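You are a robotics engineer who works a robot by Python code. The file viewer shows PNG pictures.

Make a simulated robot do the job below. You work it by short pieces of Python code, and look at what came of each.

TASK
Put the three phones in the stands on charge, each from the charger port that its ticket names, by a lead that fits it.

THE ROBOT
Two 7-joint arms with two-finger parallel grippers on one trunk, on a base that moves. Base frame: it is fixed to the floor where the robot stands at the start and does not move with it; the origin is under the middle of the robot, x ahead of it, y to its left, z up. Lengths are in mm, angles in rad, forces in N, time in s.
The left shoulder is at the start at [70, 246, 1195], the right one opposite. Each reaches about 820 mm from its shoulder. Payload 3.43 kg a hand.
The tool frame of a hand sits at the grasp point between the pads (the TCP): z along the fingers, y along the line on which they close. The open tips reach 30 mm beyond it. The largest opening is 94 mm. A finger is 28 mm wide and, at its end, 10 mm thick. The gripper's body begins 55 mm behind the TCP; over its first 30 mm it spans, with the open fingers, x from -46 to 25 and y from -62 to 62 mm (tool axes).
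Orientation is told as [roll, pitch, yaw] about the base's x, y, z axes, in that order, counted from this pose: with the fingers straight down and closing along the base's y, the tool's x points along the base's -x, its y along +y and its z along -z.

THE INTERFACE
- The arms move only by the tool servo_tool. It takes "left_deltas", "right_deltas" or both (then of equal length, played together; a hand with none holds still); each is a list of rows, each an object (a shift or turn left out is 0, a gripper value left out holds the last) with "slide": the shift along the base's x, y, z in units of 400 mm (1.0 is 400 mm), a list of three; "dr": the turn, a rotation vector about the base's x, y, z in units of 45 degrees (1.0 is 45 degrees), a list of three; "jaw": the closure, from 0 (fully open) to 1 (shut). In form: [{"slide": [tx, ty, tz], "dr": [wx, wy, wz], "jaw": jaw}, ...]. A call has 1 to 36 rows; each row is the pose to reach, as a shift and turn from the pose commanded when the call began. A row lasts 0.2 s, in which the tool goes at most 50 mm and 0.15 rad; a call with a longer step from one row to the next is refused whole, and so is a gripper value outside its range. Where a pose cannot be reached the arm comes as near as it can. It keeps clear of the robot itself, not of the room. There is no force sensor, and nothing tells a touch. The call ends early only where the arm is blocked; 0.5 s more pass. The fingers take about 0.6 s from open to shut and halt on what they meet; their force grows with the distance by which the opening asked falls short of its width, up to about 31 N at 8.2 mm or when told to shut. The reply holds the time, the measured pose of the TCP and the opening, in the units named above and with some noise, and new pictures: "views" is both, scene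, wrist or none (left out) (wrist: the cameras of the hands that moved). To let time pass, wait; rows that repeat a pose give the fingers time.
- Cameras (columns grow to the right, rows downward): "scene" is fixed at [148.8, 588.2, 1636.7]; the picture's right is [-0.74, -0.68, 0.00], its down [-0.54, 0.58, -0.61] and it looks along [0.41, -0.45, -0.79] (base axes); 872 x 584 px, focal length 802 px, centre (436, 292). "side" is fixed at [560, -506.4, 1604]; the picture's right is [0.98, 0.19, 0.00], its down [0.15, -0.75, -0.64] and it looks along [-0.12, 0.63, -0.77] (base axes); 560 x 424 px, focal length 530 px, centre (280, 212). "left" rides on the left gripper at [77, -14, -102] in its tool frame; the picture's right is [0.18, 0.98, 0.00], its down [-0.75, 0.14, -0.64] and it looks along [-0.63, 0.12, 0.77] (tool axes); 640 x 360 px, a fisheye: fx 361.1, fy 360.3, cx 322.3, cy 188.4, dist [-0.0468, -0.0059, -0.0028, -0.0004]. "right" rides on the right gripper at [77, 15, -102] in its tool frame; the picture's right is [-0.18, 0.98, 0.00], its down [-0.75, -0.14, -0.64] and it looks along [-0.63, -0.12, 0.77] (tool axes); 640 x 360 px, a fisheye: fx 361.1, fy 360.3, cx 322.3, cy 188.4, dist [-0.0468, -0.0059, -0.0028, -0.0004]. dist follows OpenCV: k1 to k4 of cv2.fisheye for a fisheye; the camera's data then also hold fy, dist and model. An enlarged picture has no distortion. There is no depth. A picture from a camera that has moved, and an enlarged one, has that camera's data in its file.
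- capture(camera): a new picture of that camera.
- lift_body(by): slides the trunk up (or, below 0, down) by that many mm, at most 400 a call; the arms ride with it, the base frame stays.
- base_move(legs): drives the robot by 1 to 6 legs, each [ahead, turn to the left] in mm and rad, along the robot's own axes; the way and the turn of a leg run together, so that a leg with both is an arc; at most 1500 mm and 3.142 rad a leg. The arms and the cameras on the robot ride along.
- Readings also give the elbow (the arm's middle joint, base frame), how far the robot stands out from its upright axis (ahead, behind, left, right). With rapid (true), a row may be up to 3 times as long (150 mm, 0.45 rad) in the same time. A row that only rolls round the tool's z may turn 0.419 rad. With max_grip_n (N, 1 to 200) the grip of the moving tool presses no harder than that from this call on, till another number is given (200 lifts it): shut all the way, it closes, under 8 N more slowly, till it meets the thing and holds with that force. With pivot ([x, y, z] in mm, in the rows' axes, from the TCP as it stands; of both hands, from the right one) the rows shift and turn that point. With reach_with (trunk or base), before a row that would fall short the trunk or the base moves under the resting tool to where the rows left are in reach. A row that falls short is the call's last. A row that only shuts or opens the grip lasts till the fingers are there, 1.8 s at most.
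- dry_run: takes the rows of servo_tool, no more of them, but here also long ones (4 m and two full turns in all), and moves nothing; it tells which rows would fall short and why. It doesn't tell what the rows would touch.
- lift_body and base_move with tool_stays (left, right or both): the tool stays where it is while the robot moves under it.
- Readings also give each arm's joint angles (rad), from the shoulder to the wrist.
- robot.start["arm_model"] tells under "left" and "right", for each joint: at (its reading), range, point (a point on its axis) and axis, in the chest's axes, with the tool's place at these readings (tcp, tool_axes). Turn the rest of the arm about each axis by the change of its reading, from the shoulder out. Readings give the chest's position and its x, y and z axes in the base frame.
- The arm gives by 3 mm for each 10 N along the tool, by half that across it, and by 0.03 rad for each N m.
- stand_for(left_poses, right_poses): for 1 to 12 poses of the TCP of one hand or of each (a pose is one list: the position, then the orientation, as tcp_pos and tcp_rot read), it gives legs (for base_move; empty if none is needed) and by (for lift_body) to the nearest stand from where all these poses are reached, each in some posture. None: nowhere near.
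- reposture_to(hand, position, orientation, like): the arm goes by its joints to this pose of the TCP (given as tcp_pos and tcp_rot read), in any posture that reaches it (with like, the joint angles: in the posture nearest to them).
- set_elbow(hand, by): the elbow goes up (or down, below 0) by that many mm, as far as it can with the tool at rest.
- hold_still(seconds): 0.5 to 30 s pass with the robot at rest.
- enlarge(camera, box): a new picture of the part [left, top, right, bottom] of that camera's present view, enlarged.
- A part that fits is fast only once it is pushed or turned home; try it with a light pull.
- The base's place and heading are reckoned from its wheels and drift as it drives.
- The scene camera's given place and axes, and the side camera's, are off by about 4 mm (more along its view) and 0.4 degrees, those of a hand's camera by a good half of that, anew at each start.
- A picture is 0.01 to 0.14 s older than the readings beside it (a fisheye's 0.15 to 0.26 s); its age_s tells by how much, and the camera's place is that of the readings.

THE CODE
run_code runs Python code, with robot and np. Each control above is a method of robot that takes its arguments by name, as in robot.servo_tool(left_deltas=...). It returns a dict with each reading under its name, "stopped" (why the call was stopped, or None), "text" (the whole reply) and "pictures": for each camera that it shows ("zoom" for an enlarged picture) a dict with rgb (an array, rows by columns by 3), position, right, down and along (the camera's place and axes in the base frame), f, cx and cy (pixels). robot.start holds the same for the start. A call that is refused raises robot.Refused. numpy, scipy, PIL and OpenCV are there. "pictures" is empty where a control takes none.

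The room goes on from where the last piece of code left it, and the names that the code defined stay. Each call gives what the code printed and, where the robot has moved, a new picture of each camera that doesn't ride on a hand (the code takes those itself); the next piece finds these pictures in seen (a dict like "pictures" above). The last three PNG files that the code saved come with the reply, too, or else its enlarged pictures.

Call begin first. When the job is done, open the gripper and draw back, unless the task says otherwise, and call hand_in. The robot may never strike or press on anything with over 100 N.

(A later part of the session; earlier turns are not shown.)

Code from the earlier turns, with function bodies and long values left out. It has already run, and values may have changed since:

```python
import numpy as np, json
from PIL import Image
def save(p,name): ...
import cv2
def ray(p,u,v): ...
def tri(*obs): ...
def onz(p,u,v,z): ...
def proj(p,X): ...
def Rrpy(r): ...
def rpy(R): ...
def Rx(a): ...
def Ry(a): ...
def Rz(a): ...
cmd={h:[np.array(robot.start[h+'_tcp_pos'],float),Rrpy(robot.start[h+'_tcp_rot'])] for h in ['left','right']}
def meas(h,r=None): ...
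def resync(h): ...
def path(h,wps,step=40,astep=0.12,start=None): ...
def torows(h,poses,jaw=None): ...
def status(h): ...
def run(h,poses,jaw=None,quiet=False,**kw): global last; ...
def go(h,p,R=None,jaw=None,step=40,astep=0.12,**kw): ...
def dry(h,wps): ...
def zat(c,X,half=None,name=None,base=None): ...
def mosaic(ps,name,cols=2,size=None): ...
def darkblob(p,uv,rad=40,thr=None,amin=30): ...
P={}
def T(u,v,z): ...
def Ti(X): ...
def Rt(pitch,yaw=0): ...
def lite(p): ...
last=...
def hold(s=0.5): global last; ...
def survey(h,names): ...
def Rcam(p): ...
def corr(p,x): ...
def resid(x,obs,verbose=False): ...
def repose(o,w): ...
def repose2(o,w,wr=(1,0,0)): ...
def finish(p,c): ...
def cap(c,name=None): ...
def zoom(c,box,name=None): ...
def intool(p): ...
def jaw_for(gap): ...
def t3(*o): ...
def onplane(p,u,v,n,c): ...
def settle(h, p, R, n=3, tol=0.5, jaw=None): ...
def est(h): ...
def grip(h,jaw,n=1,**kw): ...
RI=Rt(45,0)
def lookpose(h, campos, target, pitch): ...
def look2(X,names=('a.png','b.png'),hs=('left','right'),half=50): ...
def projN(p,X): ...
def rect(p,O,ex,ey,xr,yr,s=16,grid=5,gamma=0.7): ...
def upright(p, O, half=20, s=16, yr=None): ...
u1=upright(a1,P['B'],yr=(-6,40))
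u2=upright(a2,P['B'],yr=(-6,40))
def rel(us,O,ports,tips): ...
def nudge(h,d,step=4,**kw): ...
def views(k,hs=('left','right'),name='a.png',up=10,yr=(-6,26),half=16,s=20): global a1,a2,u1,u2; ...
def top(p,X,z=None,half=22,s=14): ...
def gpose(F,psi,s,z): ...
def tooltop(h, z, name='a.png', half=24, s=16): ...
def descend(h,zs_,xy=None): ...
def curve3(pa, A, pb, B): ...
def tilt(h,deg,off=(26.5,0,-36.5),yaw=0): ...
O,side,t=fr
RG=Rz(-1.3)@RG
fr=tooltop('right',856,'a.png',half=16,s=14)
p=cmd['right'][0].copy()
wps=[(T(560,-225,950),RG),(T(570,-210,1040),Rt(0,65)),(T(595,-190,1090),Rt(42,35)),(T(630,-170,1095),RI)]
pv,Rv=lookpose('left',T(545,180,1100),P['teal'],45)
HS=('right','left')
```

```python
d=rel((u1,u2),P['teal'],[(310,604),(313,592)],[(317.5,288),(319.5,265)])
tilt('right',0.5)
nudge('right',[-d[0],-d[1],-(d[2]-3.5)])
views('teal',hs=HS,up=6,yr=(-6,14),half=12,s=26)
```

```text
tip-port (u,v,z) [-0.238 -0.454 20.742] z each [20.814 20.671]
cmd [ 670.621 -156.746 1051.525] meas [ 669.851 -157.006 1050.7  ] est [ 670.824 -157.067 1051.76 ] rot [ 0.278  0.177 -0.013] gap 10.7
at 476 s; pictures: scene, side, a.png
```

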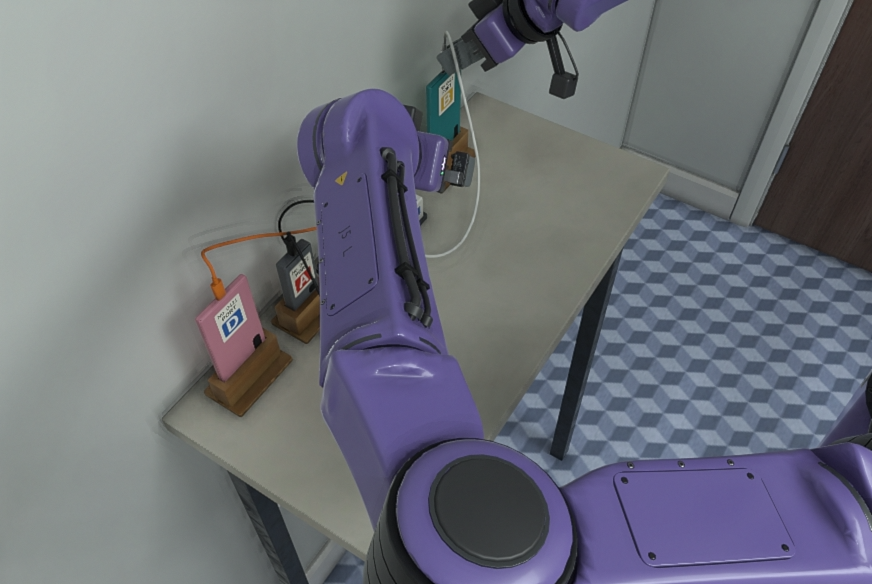

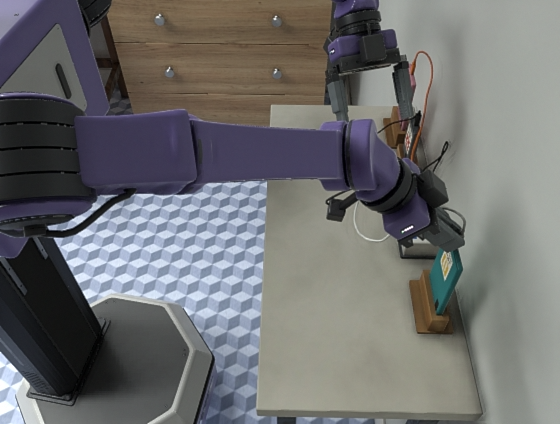

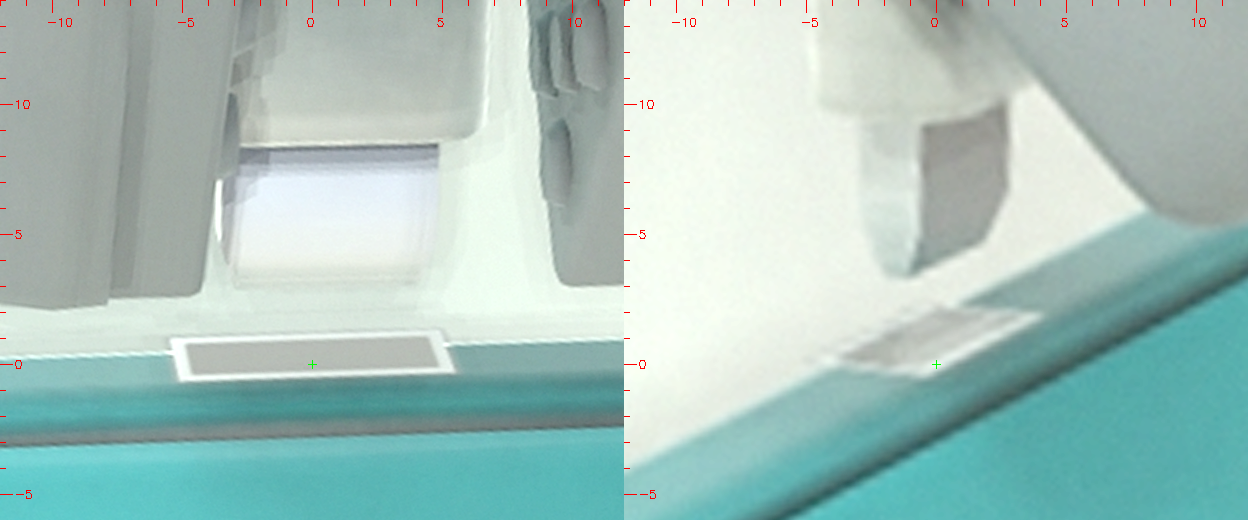

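```python
d=rel((u1,u2),P['teal'],[(312,355),(309,341)],[(326.5,272),(310.5,259)])
nudge('right',[-d[0],-d[1],-1.5])
views('teal',hs=HS,up=6,yr=(-6,12),half=12,s=26)
```

```text
tip-port (u,v,z) [ 0.204 -0.579  3.189] z each [3.283 3.095]
cmd [ 670.417 -156.167 1050.025] meas [ 671.302 -156.242 1050.3  ] est [ 671.597 -156.115 1049.743] rot [ 0.301  0.182 -0.029] gap 10.7
at 477 s; pictures: scene, side, a.png
```

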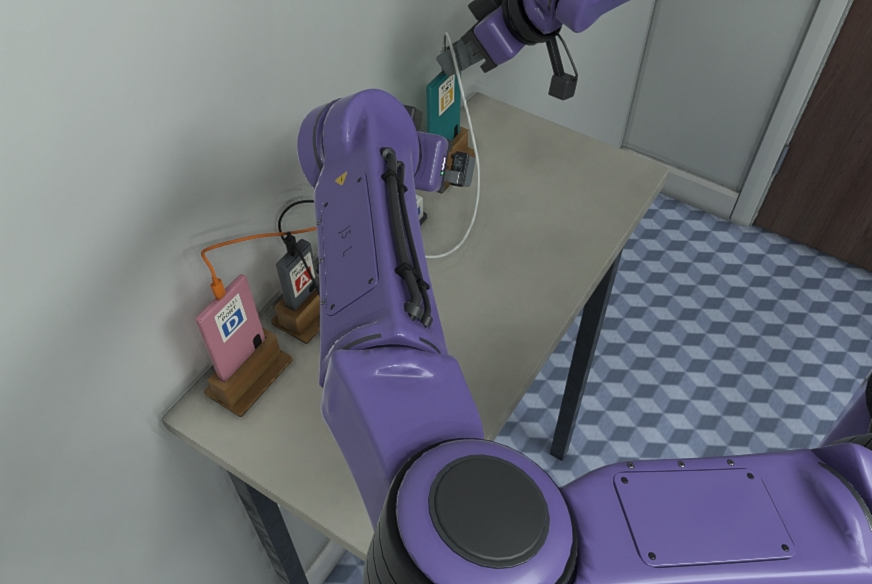

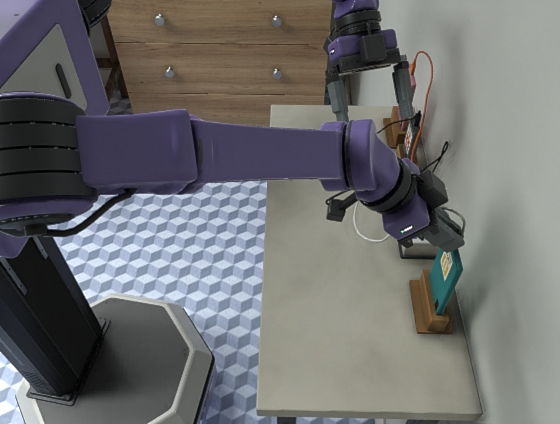

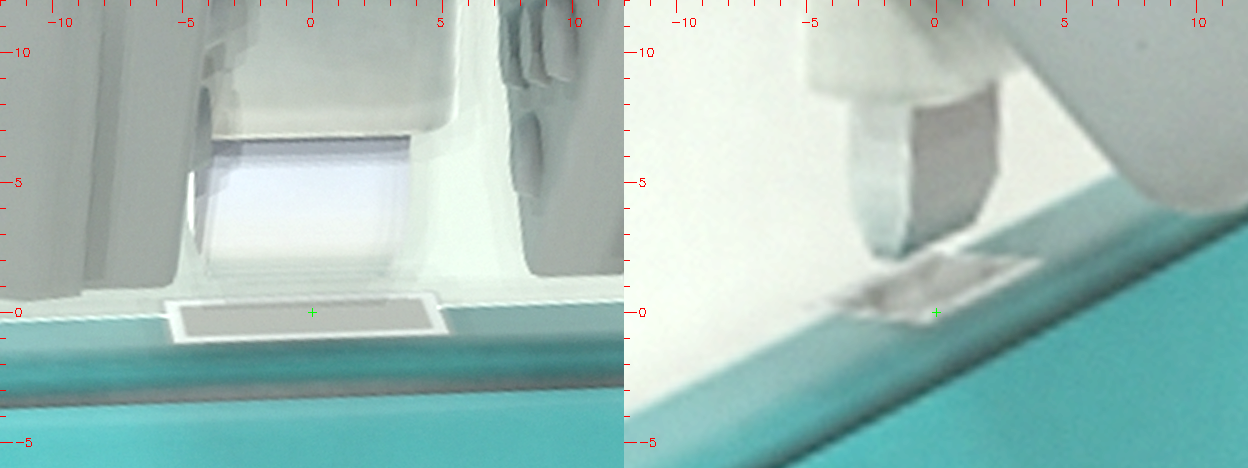

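```python
d=rel((u1,u2),P['teal'],[(307,318),(309,289)],[(298,260),(301,242)])
nudge('right',[-d[0]*0.6,-d[1]*0.6,-4.2],step=1.2)
views('teal',hs=HS,up=6,yr=(-6,12),half=12,s=26)
```

```text
tip-port (u,v,z) [0.188 0.325 2.105] z each [2.305 1.905]
cmd [ 670.304 -156.363 1045.825] meas [ 670.432 -155.99  1047.5  ] est [ 671.121 -155.871 1047.292] rot [ 0.272 -0.097 -0.07 ] gap 10.7
at 478 s; pictures: scene, side, a.png
```

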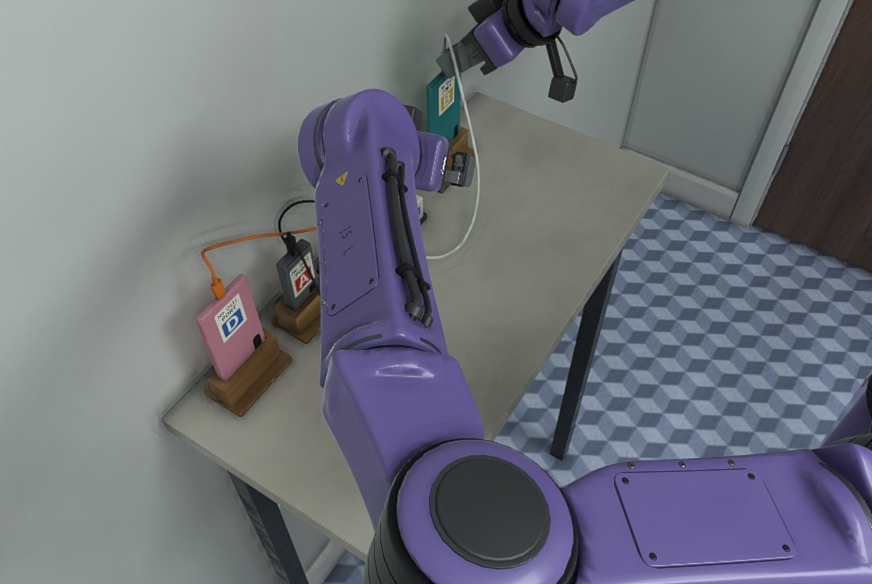

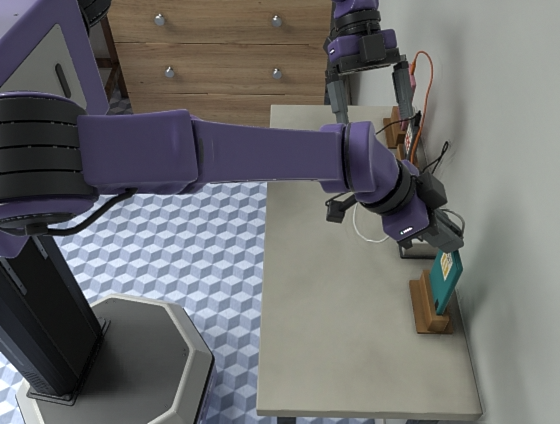

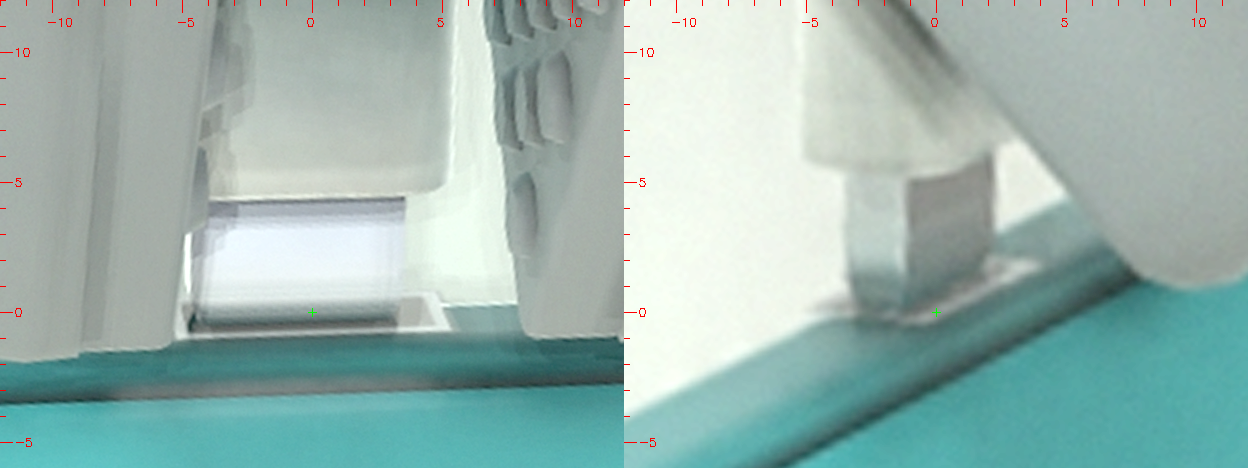

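```python
nudge('right',[0,-0.8,-0.5],step=1)
nudge('right',[0.1,0,-2],step=1)
views('teal',hs=HS,up=6,yr=(-6,12),half=12,s=26,name='a.png')
nudge('right',[0.1,0,-2],step=1)
views('teal',hs=HS,up=6,yr=(-6,12),half=12,s=26,name='b.png')
```

```text
cmd [ 670.304 -157.163 1045.325] meas [ 669.987 -156.218 1047.2  ] est [ 669.889 -156.558 1047.469] rot [ 0.392 -0.134  0.108] gap 10.7
cmd [ 670.404 -157.163 1043.325] meas [ 670.608 -156.731 1046.2  ] est [ 669.595 -155.928 1046.175] rot [ 0.161 -0.232  0.175] gap 10.7
cmd [ 670.504 -157.163 1041.325] meas [ 671.101 -156.816 1045.2  ] est [ 670.737 -156.606 1045.214] rot [ 0.172 -0.501  0.211] gap 10.7
at 482 s; pictures: scene, side, a.png, b.png
```

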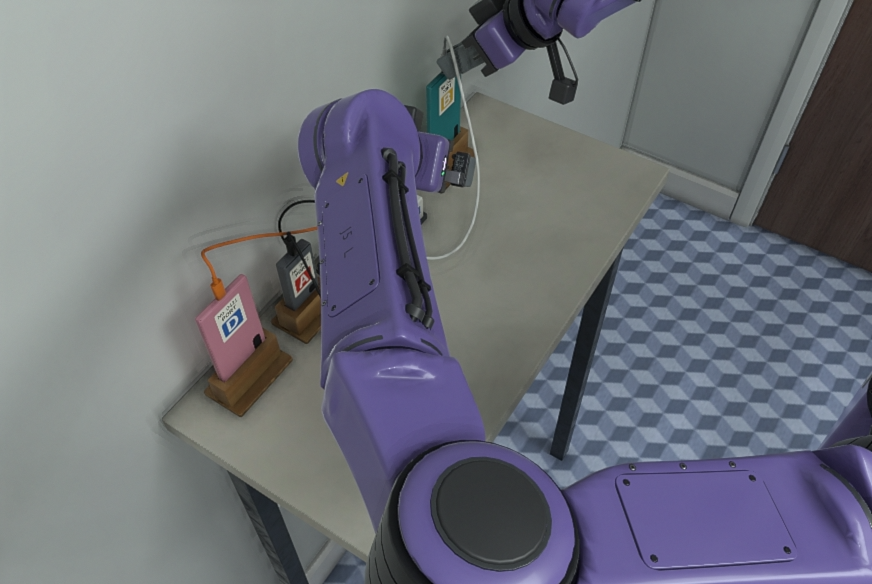

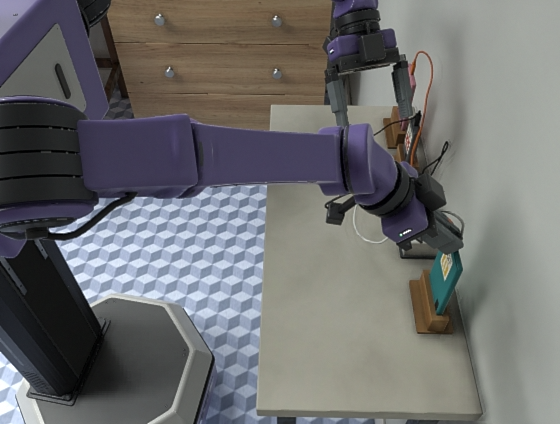

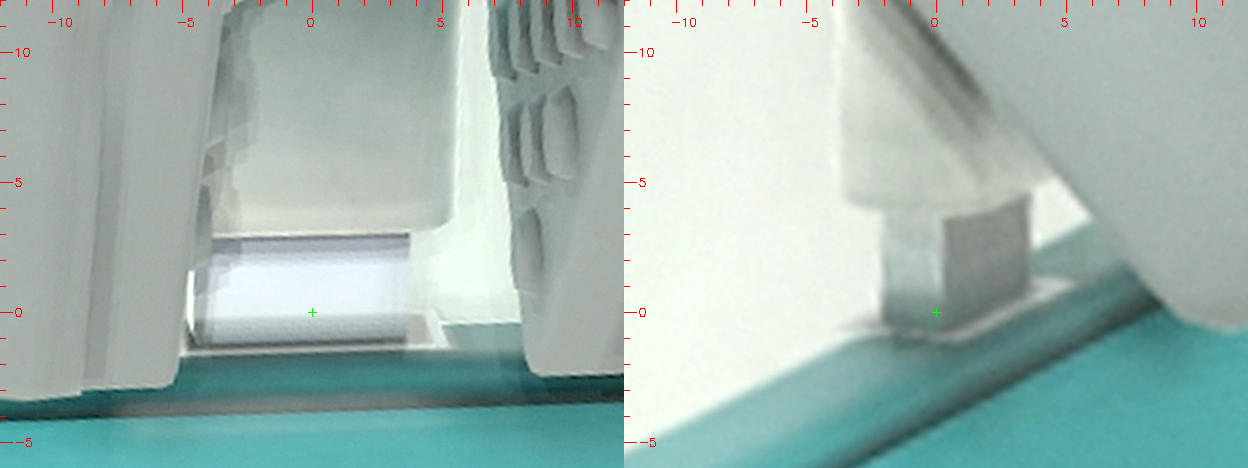

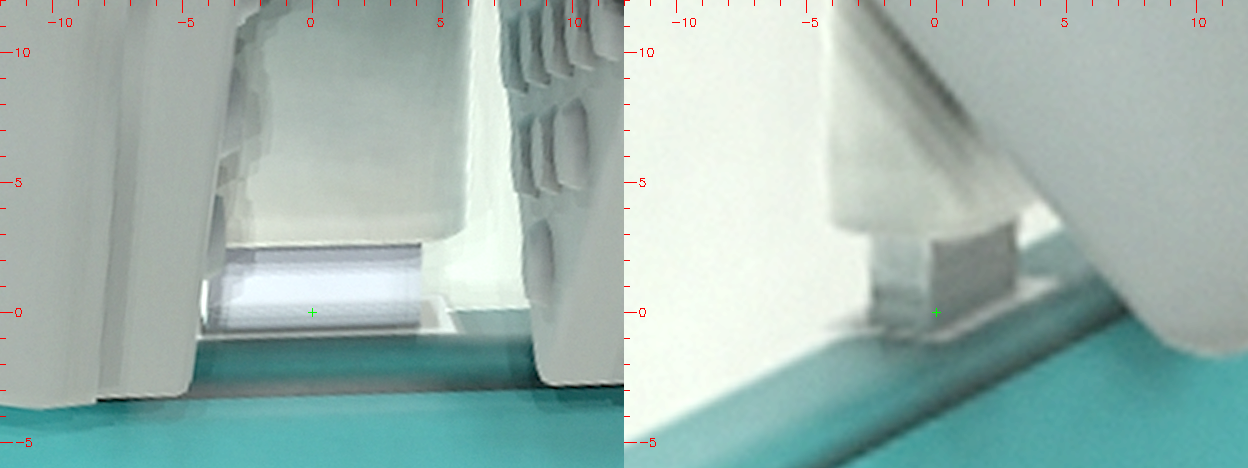

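```python
nudge('right',[0.1,-0.4,-2],step=1)
nudge('right',[0,0,-1.7],step=1)
views('teal',hs=HS,up=6,yr=(-6,12),half=12,s=26,name='a.png')
nudge('right',[0,0,-1.5],step=1)
views('teal',hs=HS,up=6,yr=(-6,12),half=12,s=26,name='b.png')
```

```text
cmd [ 670.604 -157.563 1039.325] meas [ 668.437 -156.965 1044.9  ] est [ 668.96  -157.227 1044.469] rot [ 0.242 -0.588  0.126] gap 10.7
cmd [ 670.604 -157.563 1037.625] meas [ 669.792 -158.518 1040.8  ] est [ 669.978 -158.297 1041.233] rot [ 0.302 -0.521  0.248] gap 10.7
cmd [ 670.604 -157.563 1036.125] meas [ 668.348 -158.066 1040.5  ] est [ 668.83  -157.976 1041.106] rot [ 0.256 -0.522  0.223] gap 10.7
at 486 s; pictures: scene, side, a.png, b.png
```

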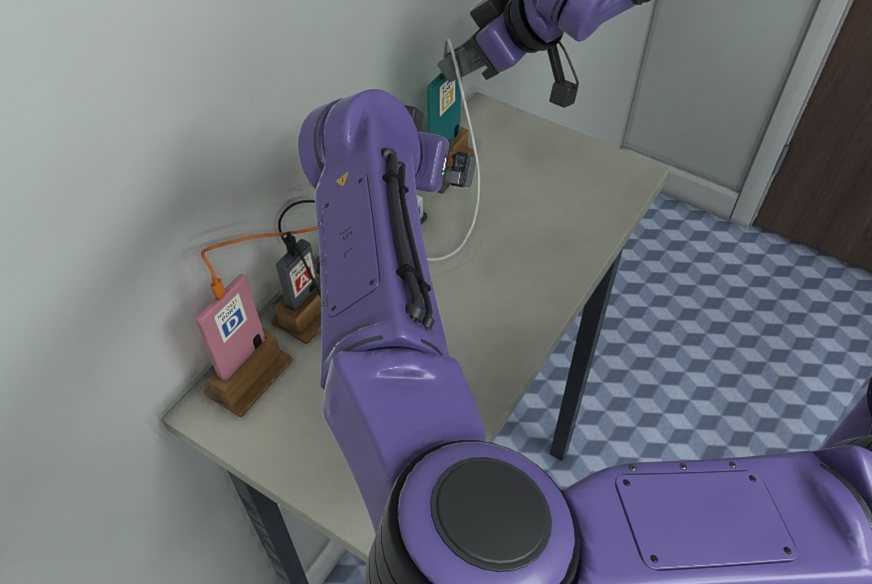

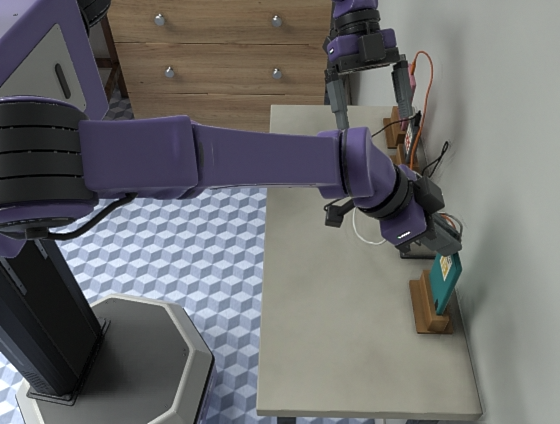

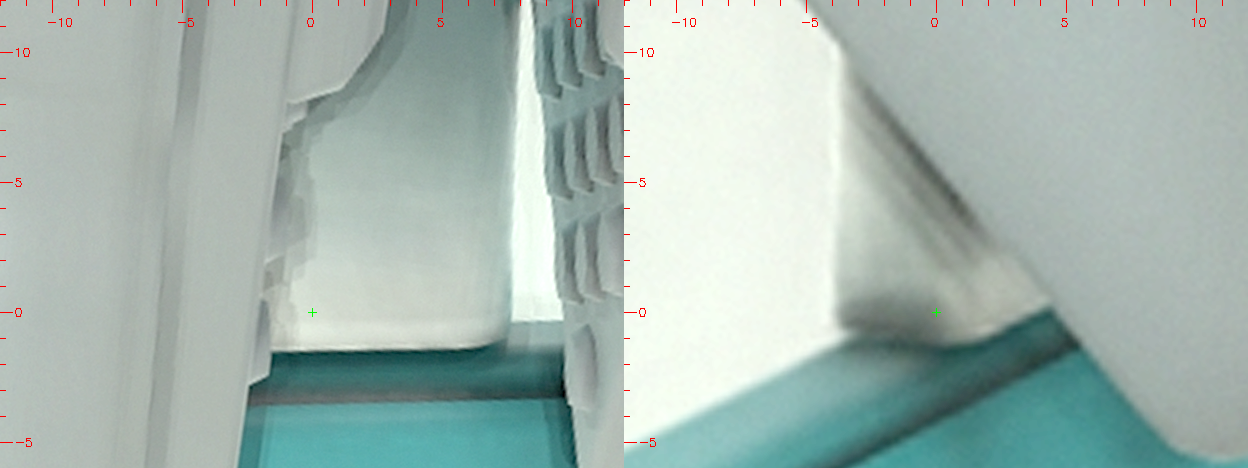

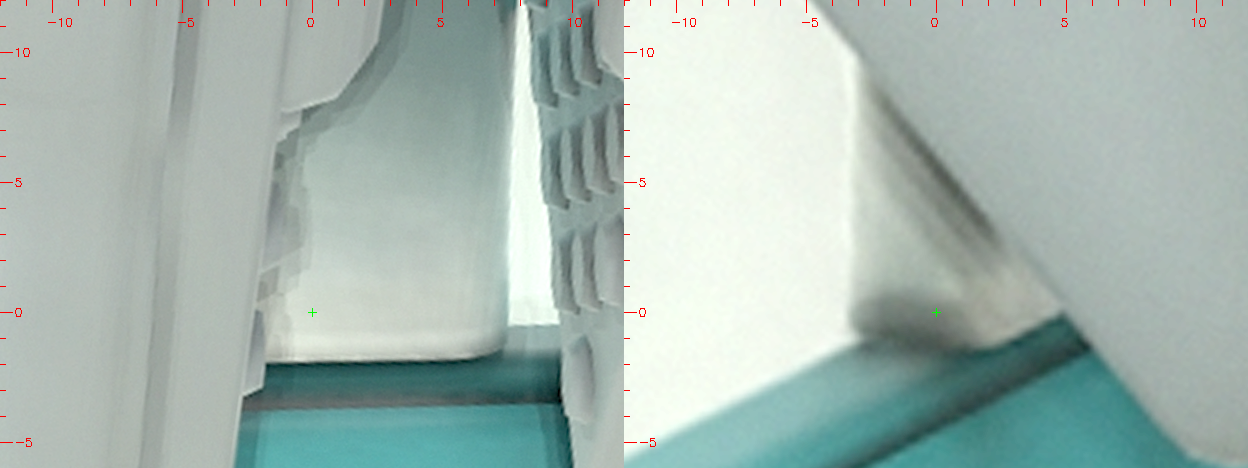

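```python
nudge('right',[0.4,0,-1.5],step=1)
go('right',T(670.3,-157.3,1041.0),step=2);hold()
nudge('right',[0,0,1.6],step=1)
views('teal',hs=HS,up=6,yr=(-6,12),half=12,s=26,name='a.png')
nudge('right',[0,0,-2.0],step=1)
grip('right',jaw_for(19),n=3)
go('right',T(645,-158,1052),step=6)
go('right',T(600,-185,1085),step=15);hold()
views('teal',hs=HS,name='b.png',yr=(-10,34),half=25,s=13)
```

```text
cmd [ 671.004 -157.563 1034.625] meas [ 668.777 -157.937 1040.3  ] est [ 669.288 -157.763 1041.022] rot [ 0.164 -0.687  0.165] gap 10.7
right t 488.3 pos [ 687.2  -41.2 1041. ] err [-0.093 -0.287  0.   ] roterr [0.147 0.091 0.104] gap 10.7 q [ 2.18   0.119  0.693  1.4   -1.431 -0.625  1.398] elbow [319.5, -261.8, 1317.3]
cmd [ 670.3 -157.3 1042.6] meas [ 670.455 -157.618 1041.1  ] est [ 670.997 -157.848 1041.764] rot [0.096 0.105 0.095] gap 10.7
cmd [ 670.3 -157.3 1040.6] meas [ 669.578 -158.583 1041.6  ] est [ 670.507 -157.739 1041.361] rot [0.167 0.078 0.192] gap 10.7
right t 491.7 pos [ 688.8  -42.7 1041. ] err [ 1.507 -1.787  0.4  ] roterr [0.108 0.084 0.12 ] gap 19.0 q [ 2.178  0.115  0.691  1.396 -1.436 -0.623  1.401] elbow [320.2, -258.8, 1315.7]
right t 493.2 pos [ 662.2  -48.7 1051.1] err [-0.281 -2.791 -0.9  ] roterr [ 0.097 -0.092  0.194] gap 19.0 q [ 2.278  0.145  0.665  1.538 -1.478 -0.613  1.491] elbow [307.9, -269.3, 1341.8]
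right t 494.7 pos [ 622.4  -79.1 1084.7] err [-0.333  1.075 -0.3  ] roterr [ 0.167 -0.022  0.161] gap 19.0 q [ 2.445  0.274  0.649  1.758 -1.487 -0.637  1.517] elbow [272.1, -310.4, 1367.4]
at 495 s; pictures: scene, side, a.png, b.png
```

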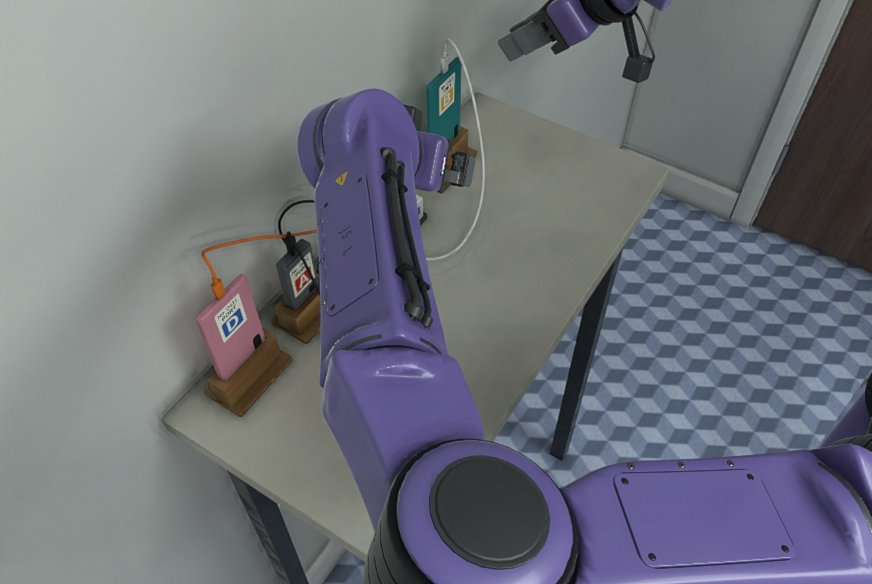

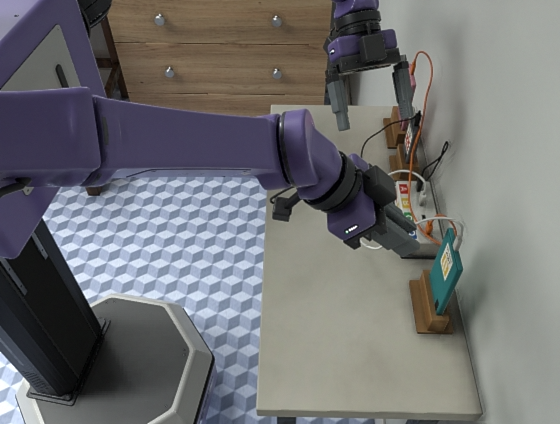

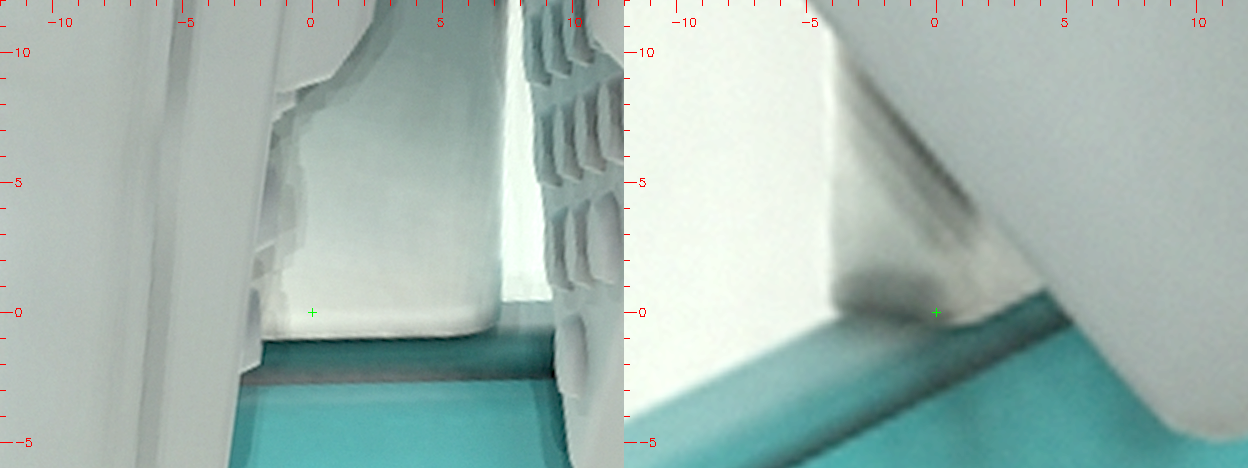

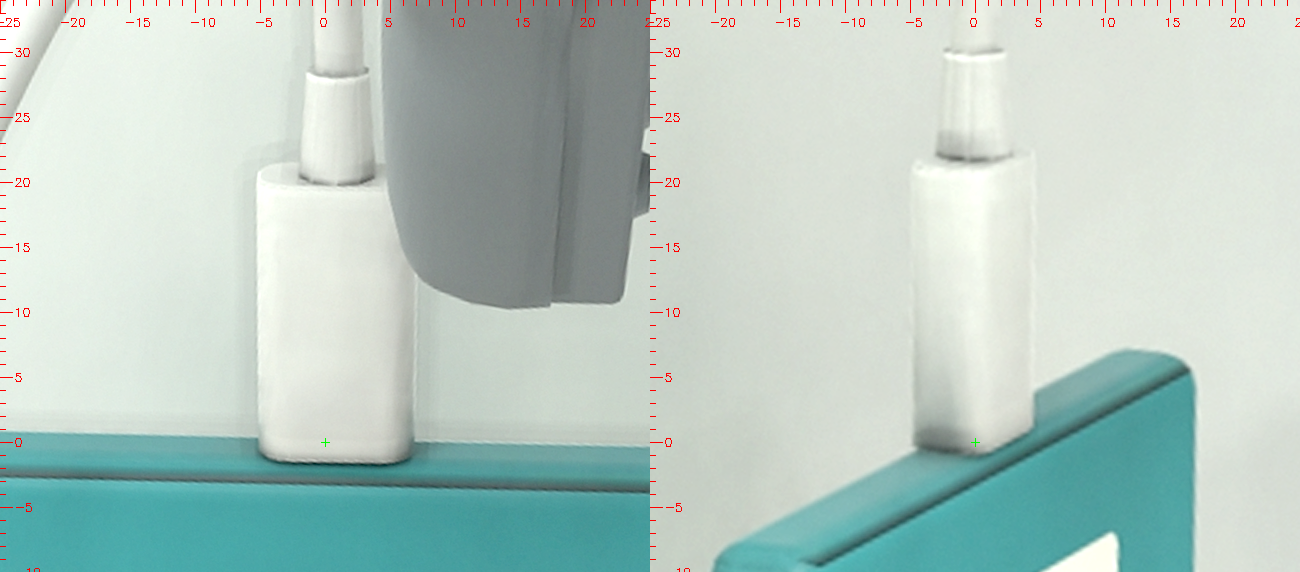

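```python
run('right',path('right',[(T(500,-260,1130),Rt(20,10)),(T(370,-330,1160),Rt(0,0))],step=30),jaw=0)
wps=[(T(520,60,1090),Rt(45,-30)),(T(490,20,1000),Rt(45,-8))]
dry('left',wps)
run('left',path('left',wps,step=25),jaw=0);hold(3)
b=cap('left','a.png')
ims=[]
for k in ['A','B','D']:
    z=zat('left',P[k]+[0,0,12],base=b);ims.append(upright(z,P[k],half=16,s=14,yr=(-8,32))['rgb'])
go('left',T(490,140,1060),Rt(45,-5),step=25);hold()
for k in ['pink','grey']:
    z=zat('left',P[k]+[0,0,12]);ims.append(upright(z,P[k],half=16,s=14,yr=(-8,32))['rgb'])
go('left',T(490,-40,1080),Rt(45,-25),step=25);hold()
z=zat('left',P['teal']+[0,0,12]);ims.append(upright(z,P['teal'],half=16,s=14,yr=(-8,32))['rgb'])
mosaic(ims,'b.png',cols=3)
run('left',path('left',[(T(440,40,1160),Rt(10,-10)),(T(400,60,1190),Rt(0,-10))],step=30),jaw=0);hold(3)
cap('left','c.png');
```

```text
right t 498.0 pos [ 420.1 -263.2 1159.2] err [-0.67  -0.993 -0.8  ] roterr [ 0.152 -0.206  0.055] gap 93.9 q [ 2.765  0.967  0.737  1.979 -0.328 -1.922  1.192] elbow [159.5, -470.8, 1327.7]
every row is in reach
left t 501.0 pos [479.4 102.6 999.8] err [-0.046 -0.511 -0.2  ] roterr [ 0.247 -0.142 -0.067] gap 94.4 q [ 2.318  0.471  0.784  2.292 -1.845 -1.23   2.367] elbow [280.7, 359.8, 1337.1]
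left t 505.7 pos [ 457.9  221.5 1060.3] err [-1.121  0.14   0.3  ] roterr [-0.234 -0.112 -0.23 ] gap 94.4 q [ 2.695  1.005  0.539  2.498 -1.759 -1.236  1.958] elbow [164.3, 482.9, 1307.9]
left t 508.6 pos [ 490.    41.6 1079. ] err [ 0.342 -2.386 -1.   ] roterr [0.295 0.002 0.014] gap 94.4 q [ 2.433  0.489  0.927  2.196 -1.655 -1.007  1.864] elbow [255.6, 362.2, 1358.1]
left t 511.2 pos [ 383.2  123.5 1187.1] err [-0.751 -3.708 -2.9  ] roterr [-0.115  0.001 -0.144] gap 94.4 q [ 2.712  0.632  0.969  1.97  -0.157 -1.777  1.555] elbow [188.8, 399.3, 1386.3]
at 514 s; pictures: scene, side, a.png, b.png, c.png
```

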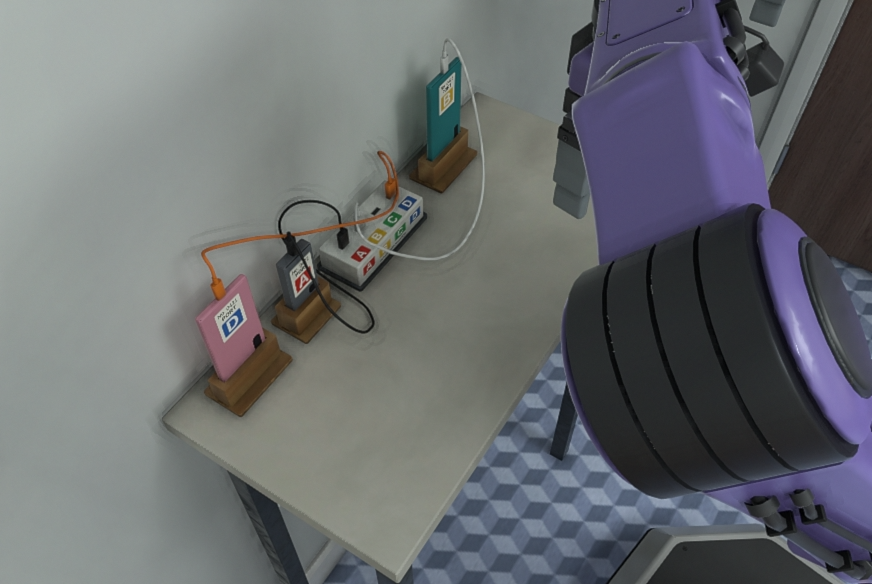

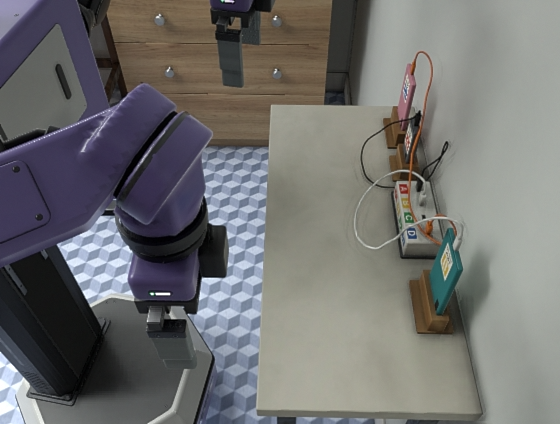

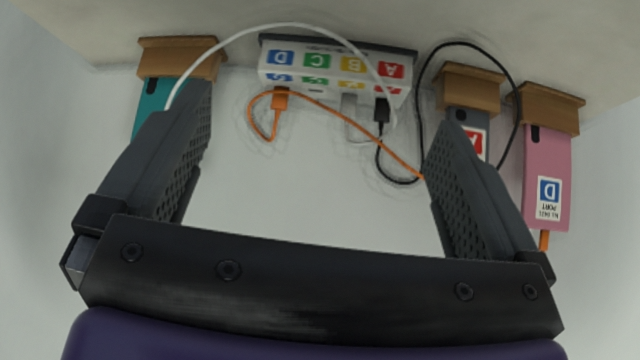

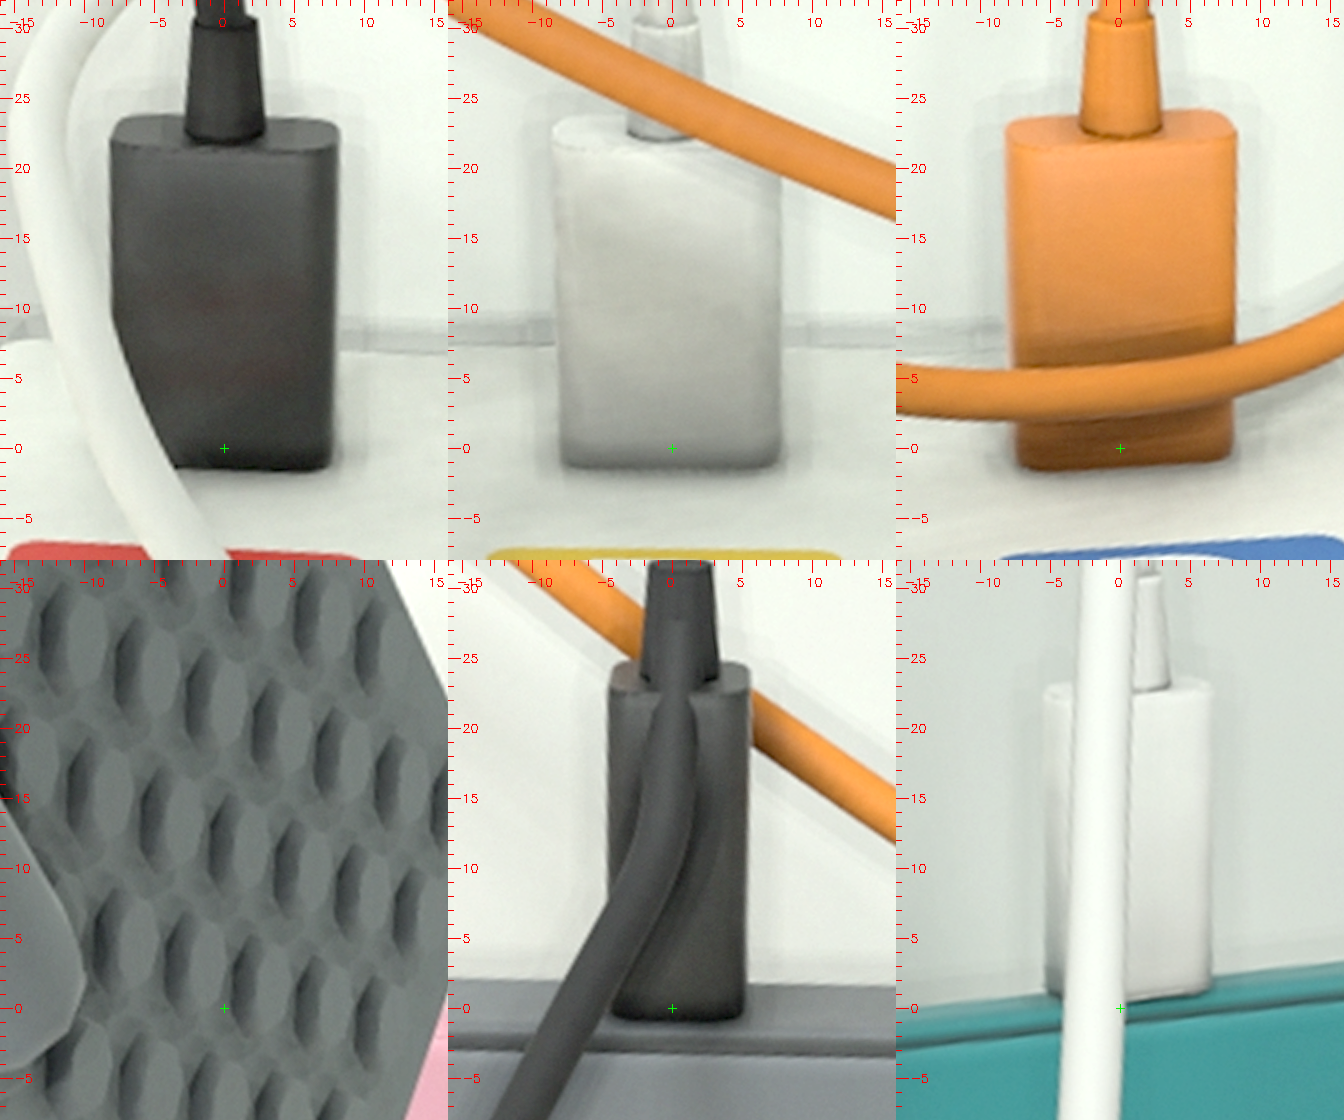

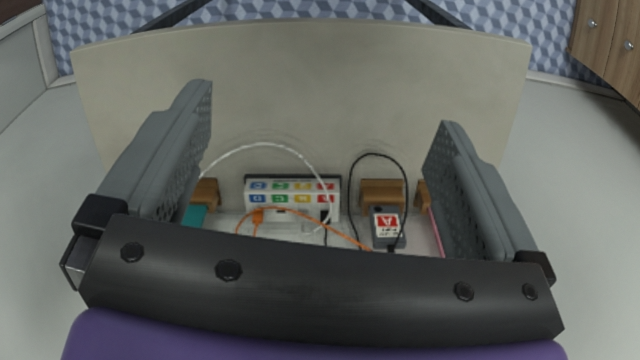

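```python
zat('scene',P['pink']+[0,0,5],name='a.png')
zoom("scene",[180,180,480,420],'b.png')
now=cap('scene')['rgb'].astype(float);st=robot.start['pictures']['scene']['rgb'].astype(float)
Image.fromarray(cv2.resize(((now+st)/2)[30:430,170:520].astype(np.uint8),None,fx=2,fy=2)).save('c.png')
print(last['left_finger_gap'],last['right_finger_gap'],last['left_tcp_pos'],last['right_tcp_pos'])
```

```text
94.4 93.9 [382.7, 123.2, 1187.4] [421.0, -264.1, 1159.9]
at 514 s; pictures: a.png, b.png, c.png
```

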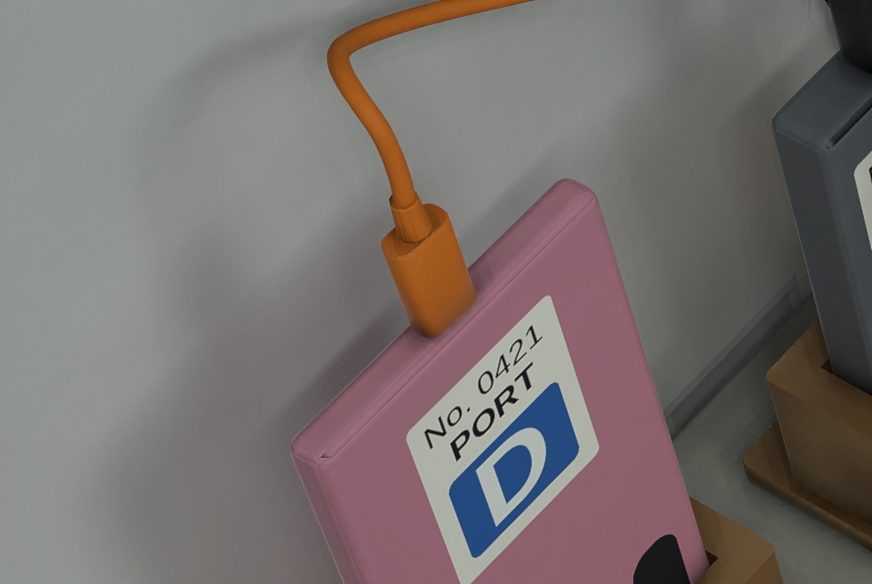

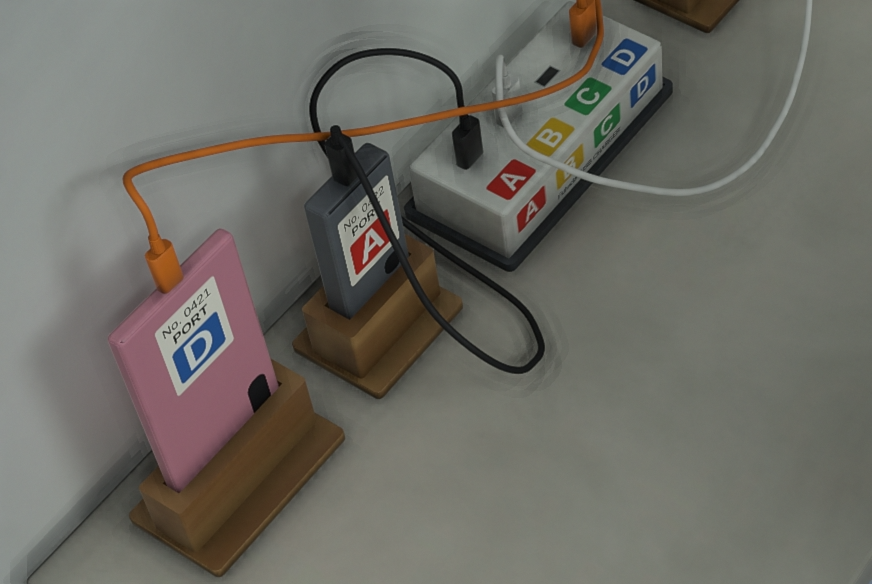

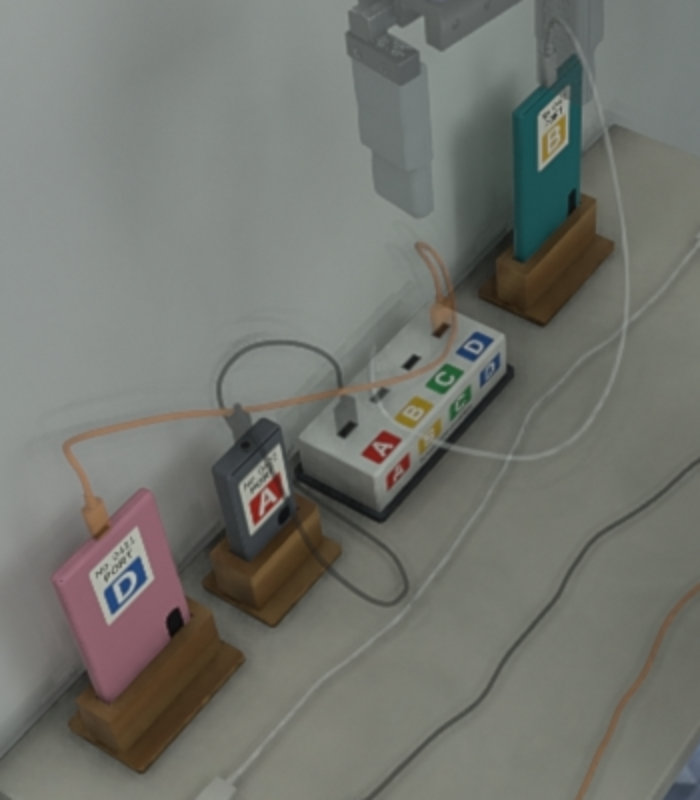

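Request:
hand_in()

```text
Handed in.
```

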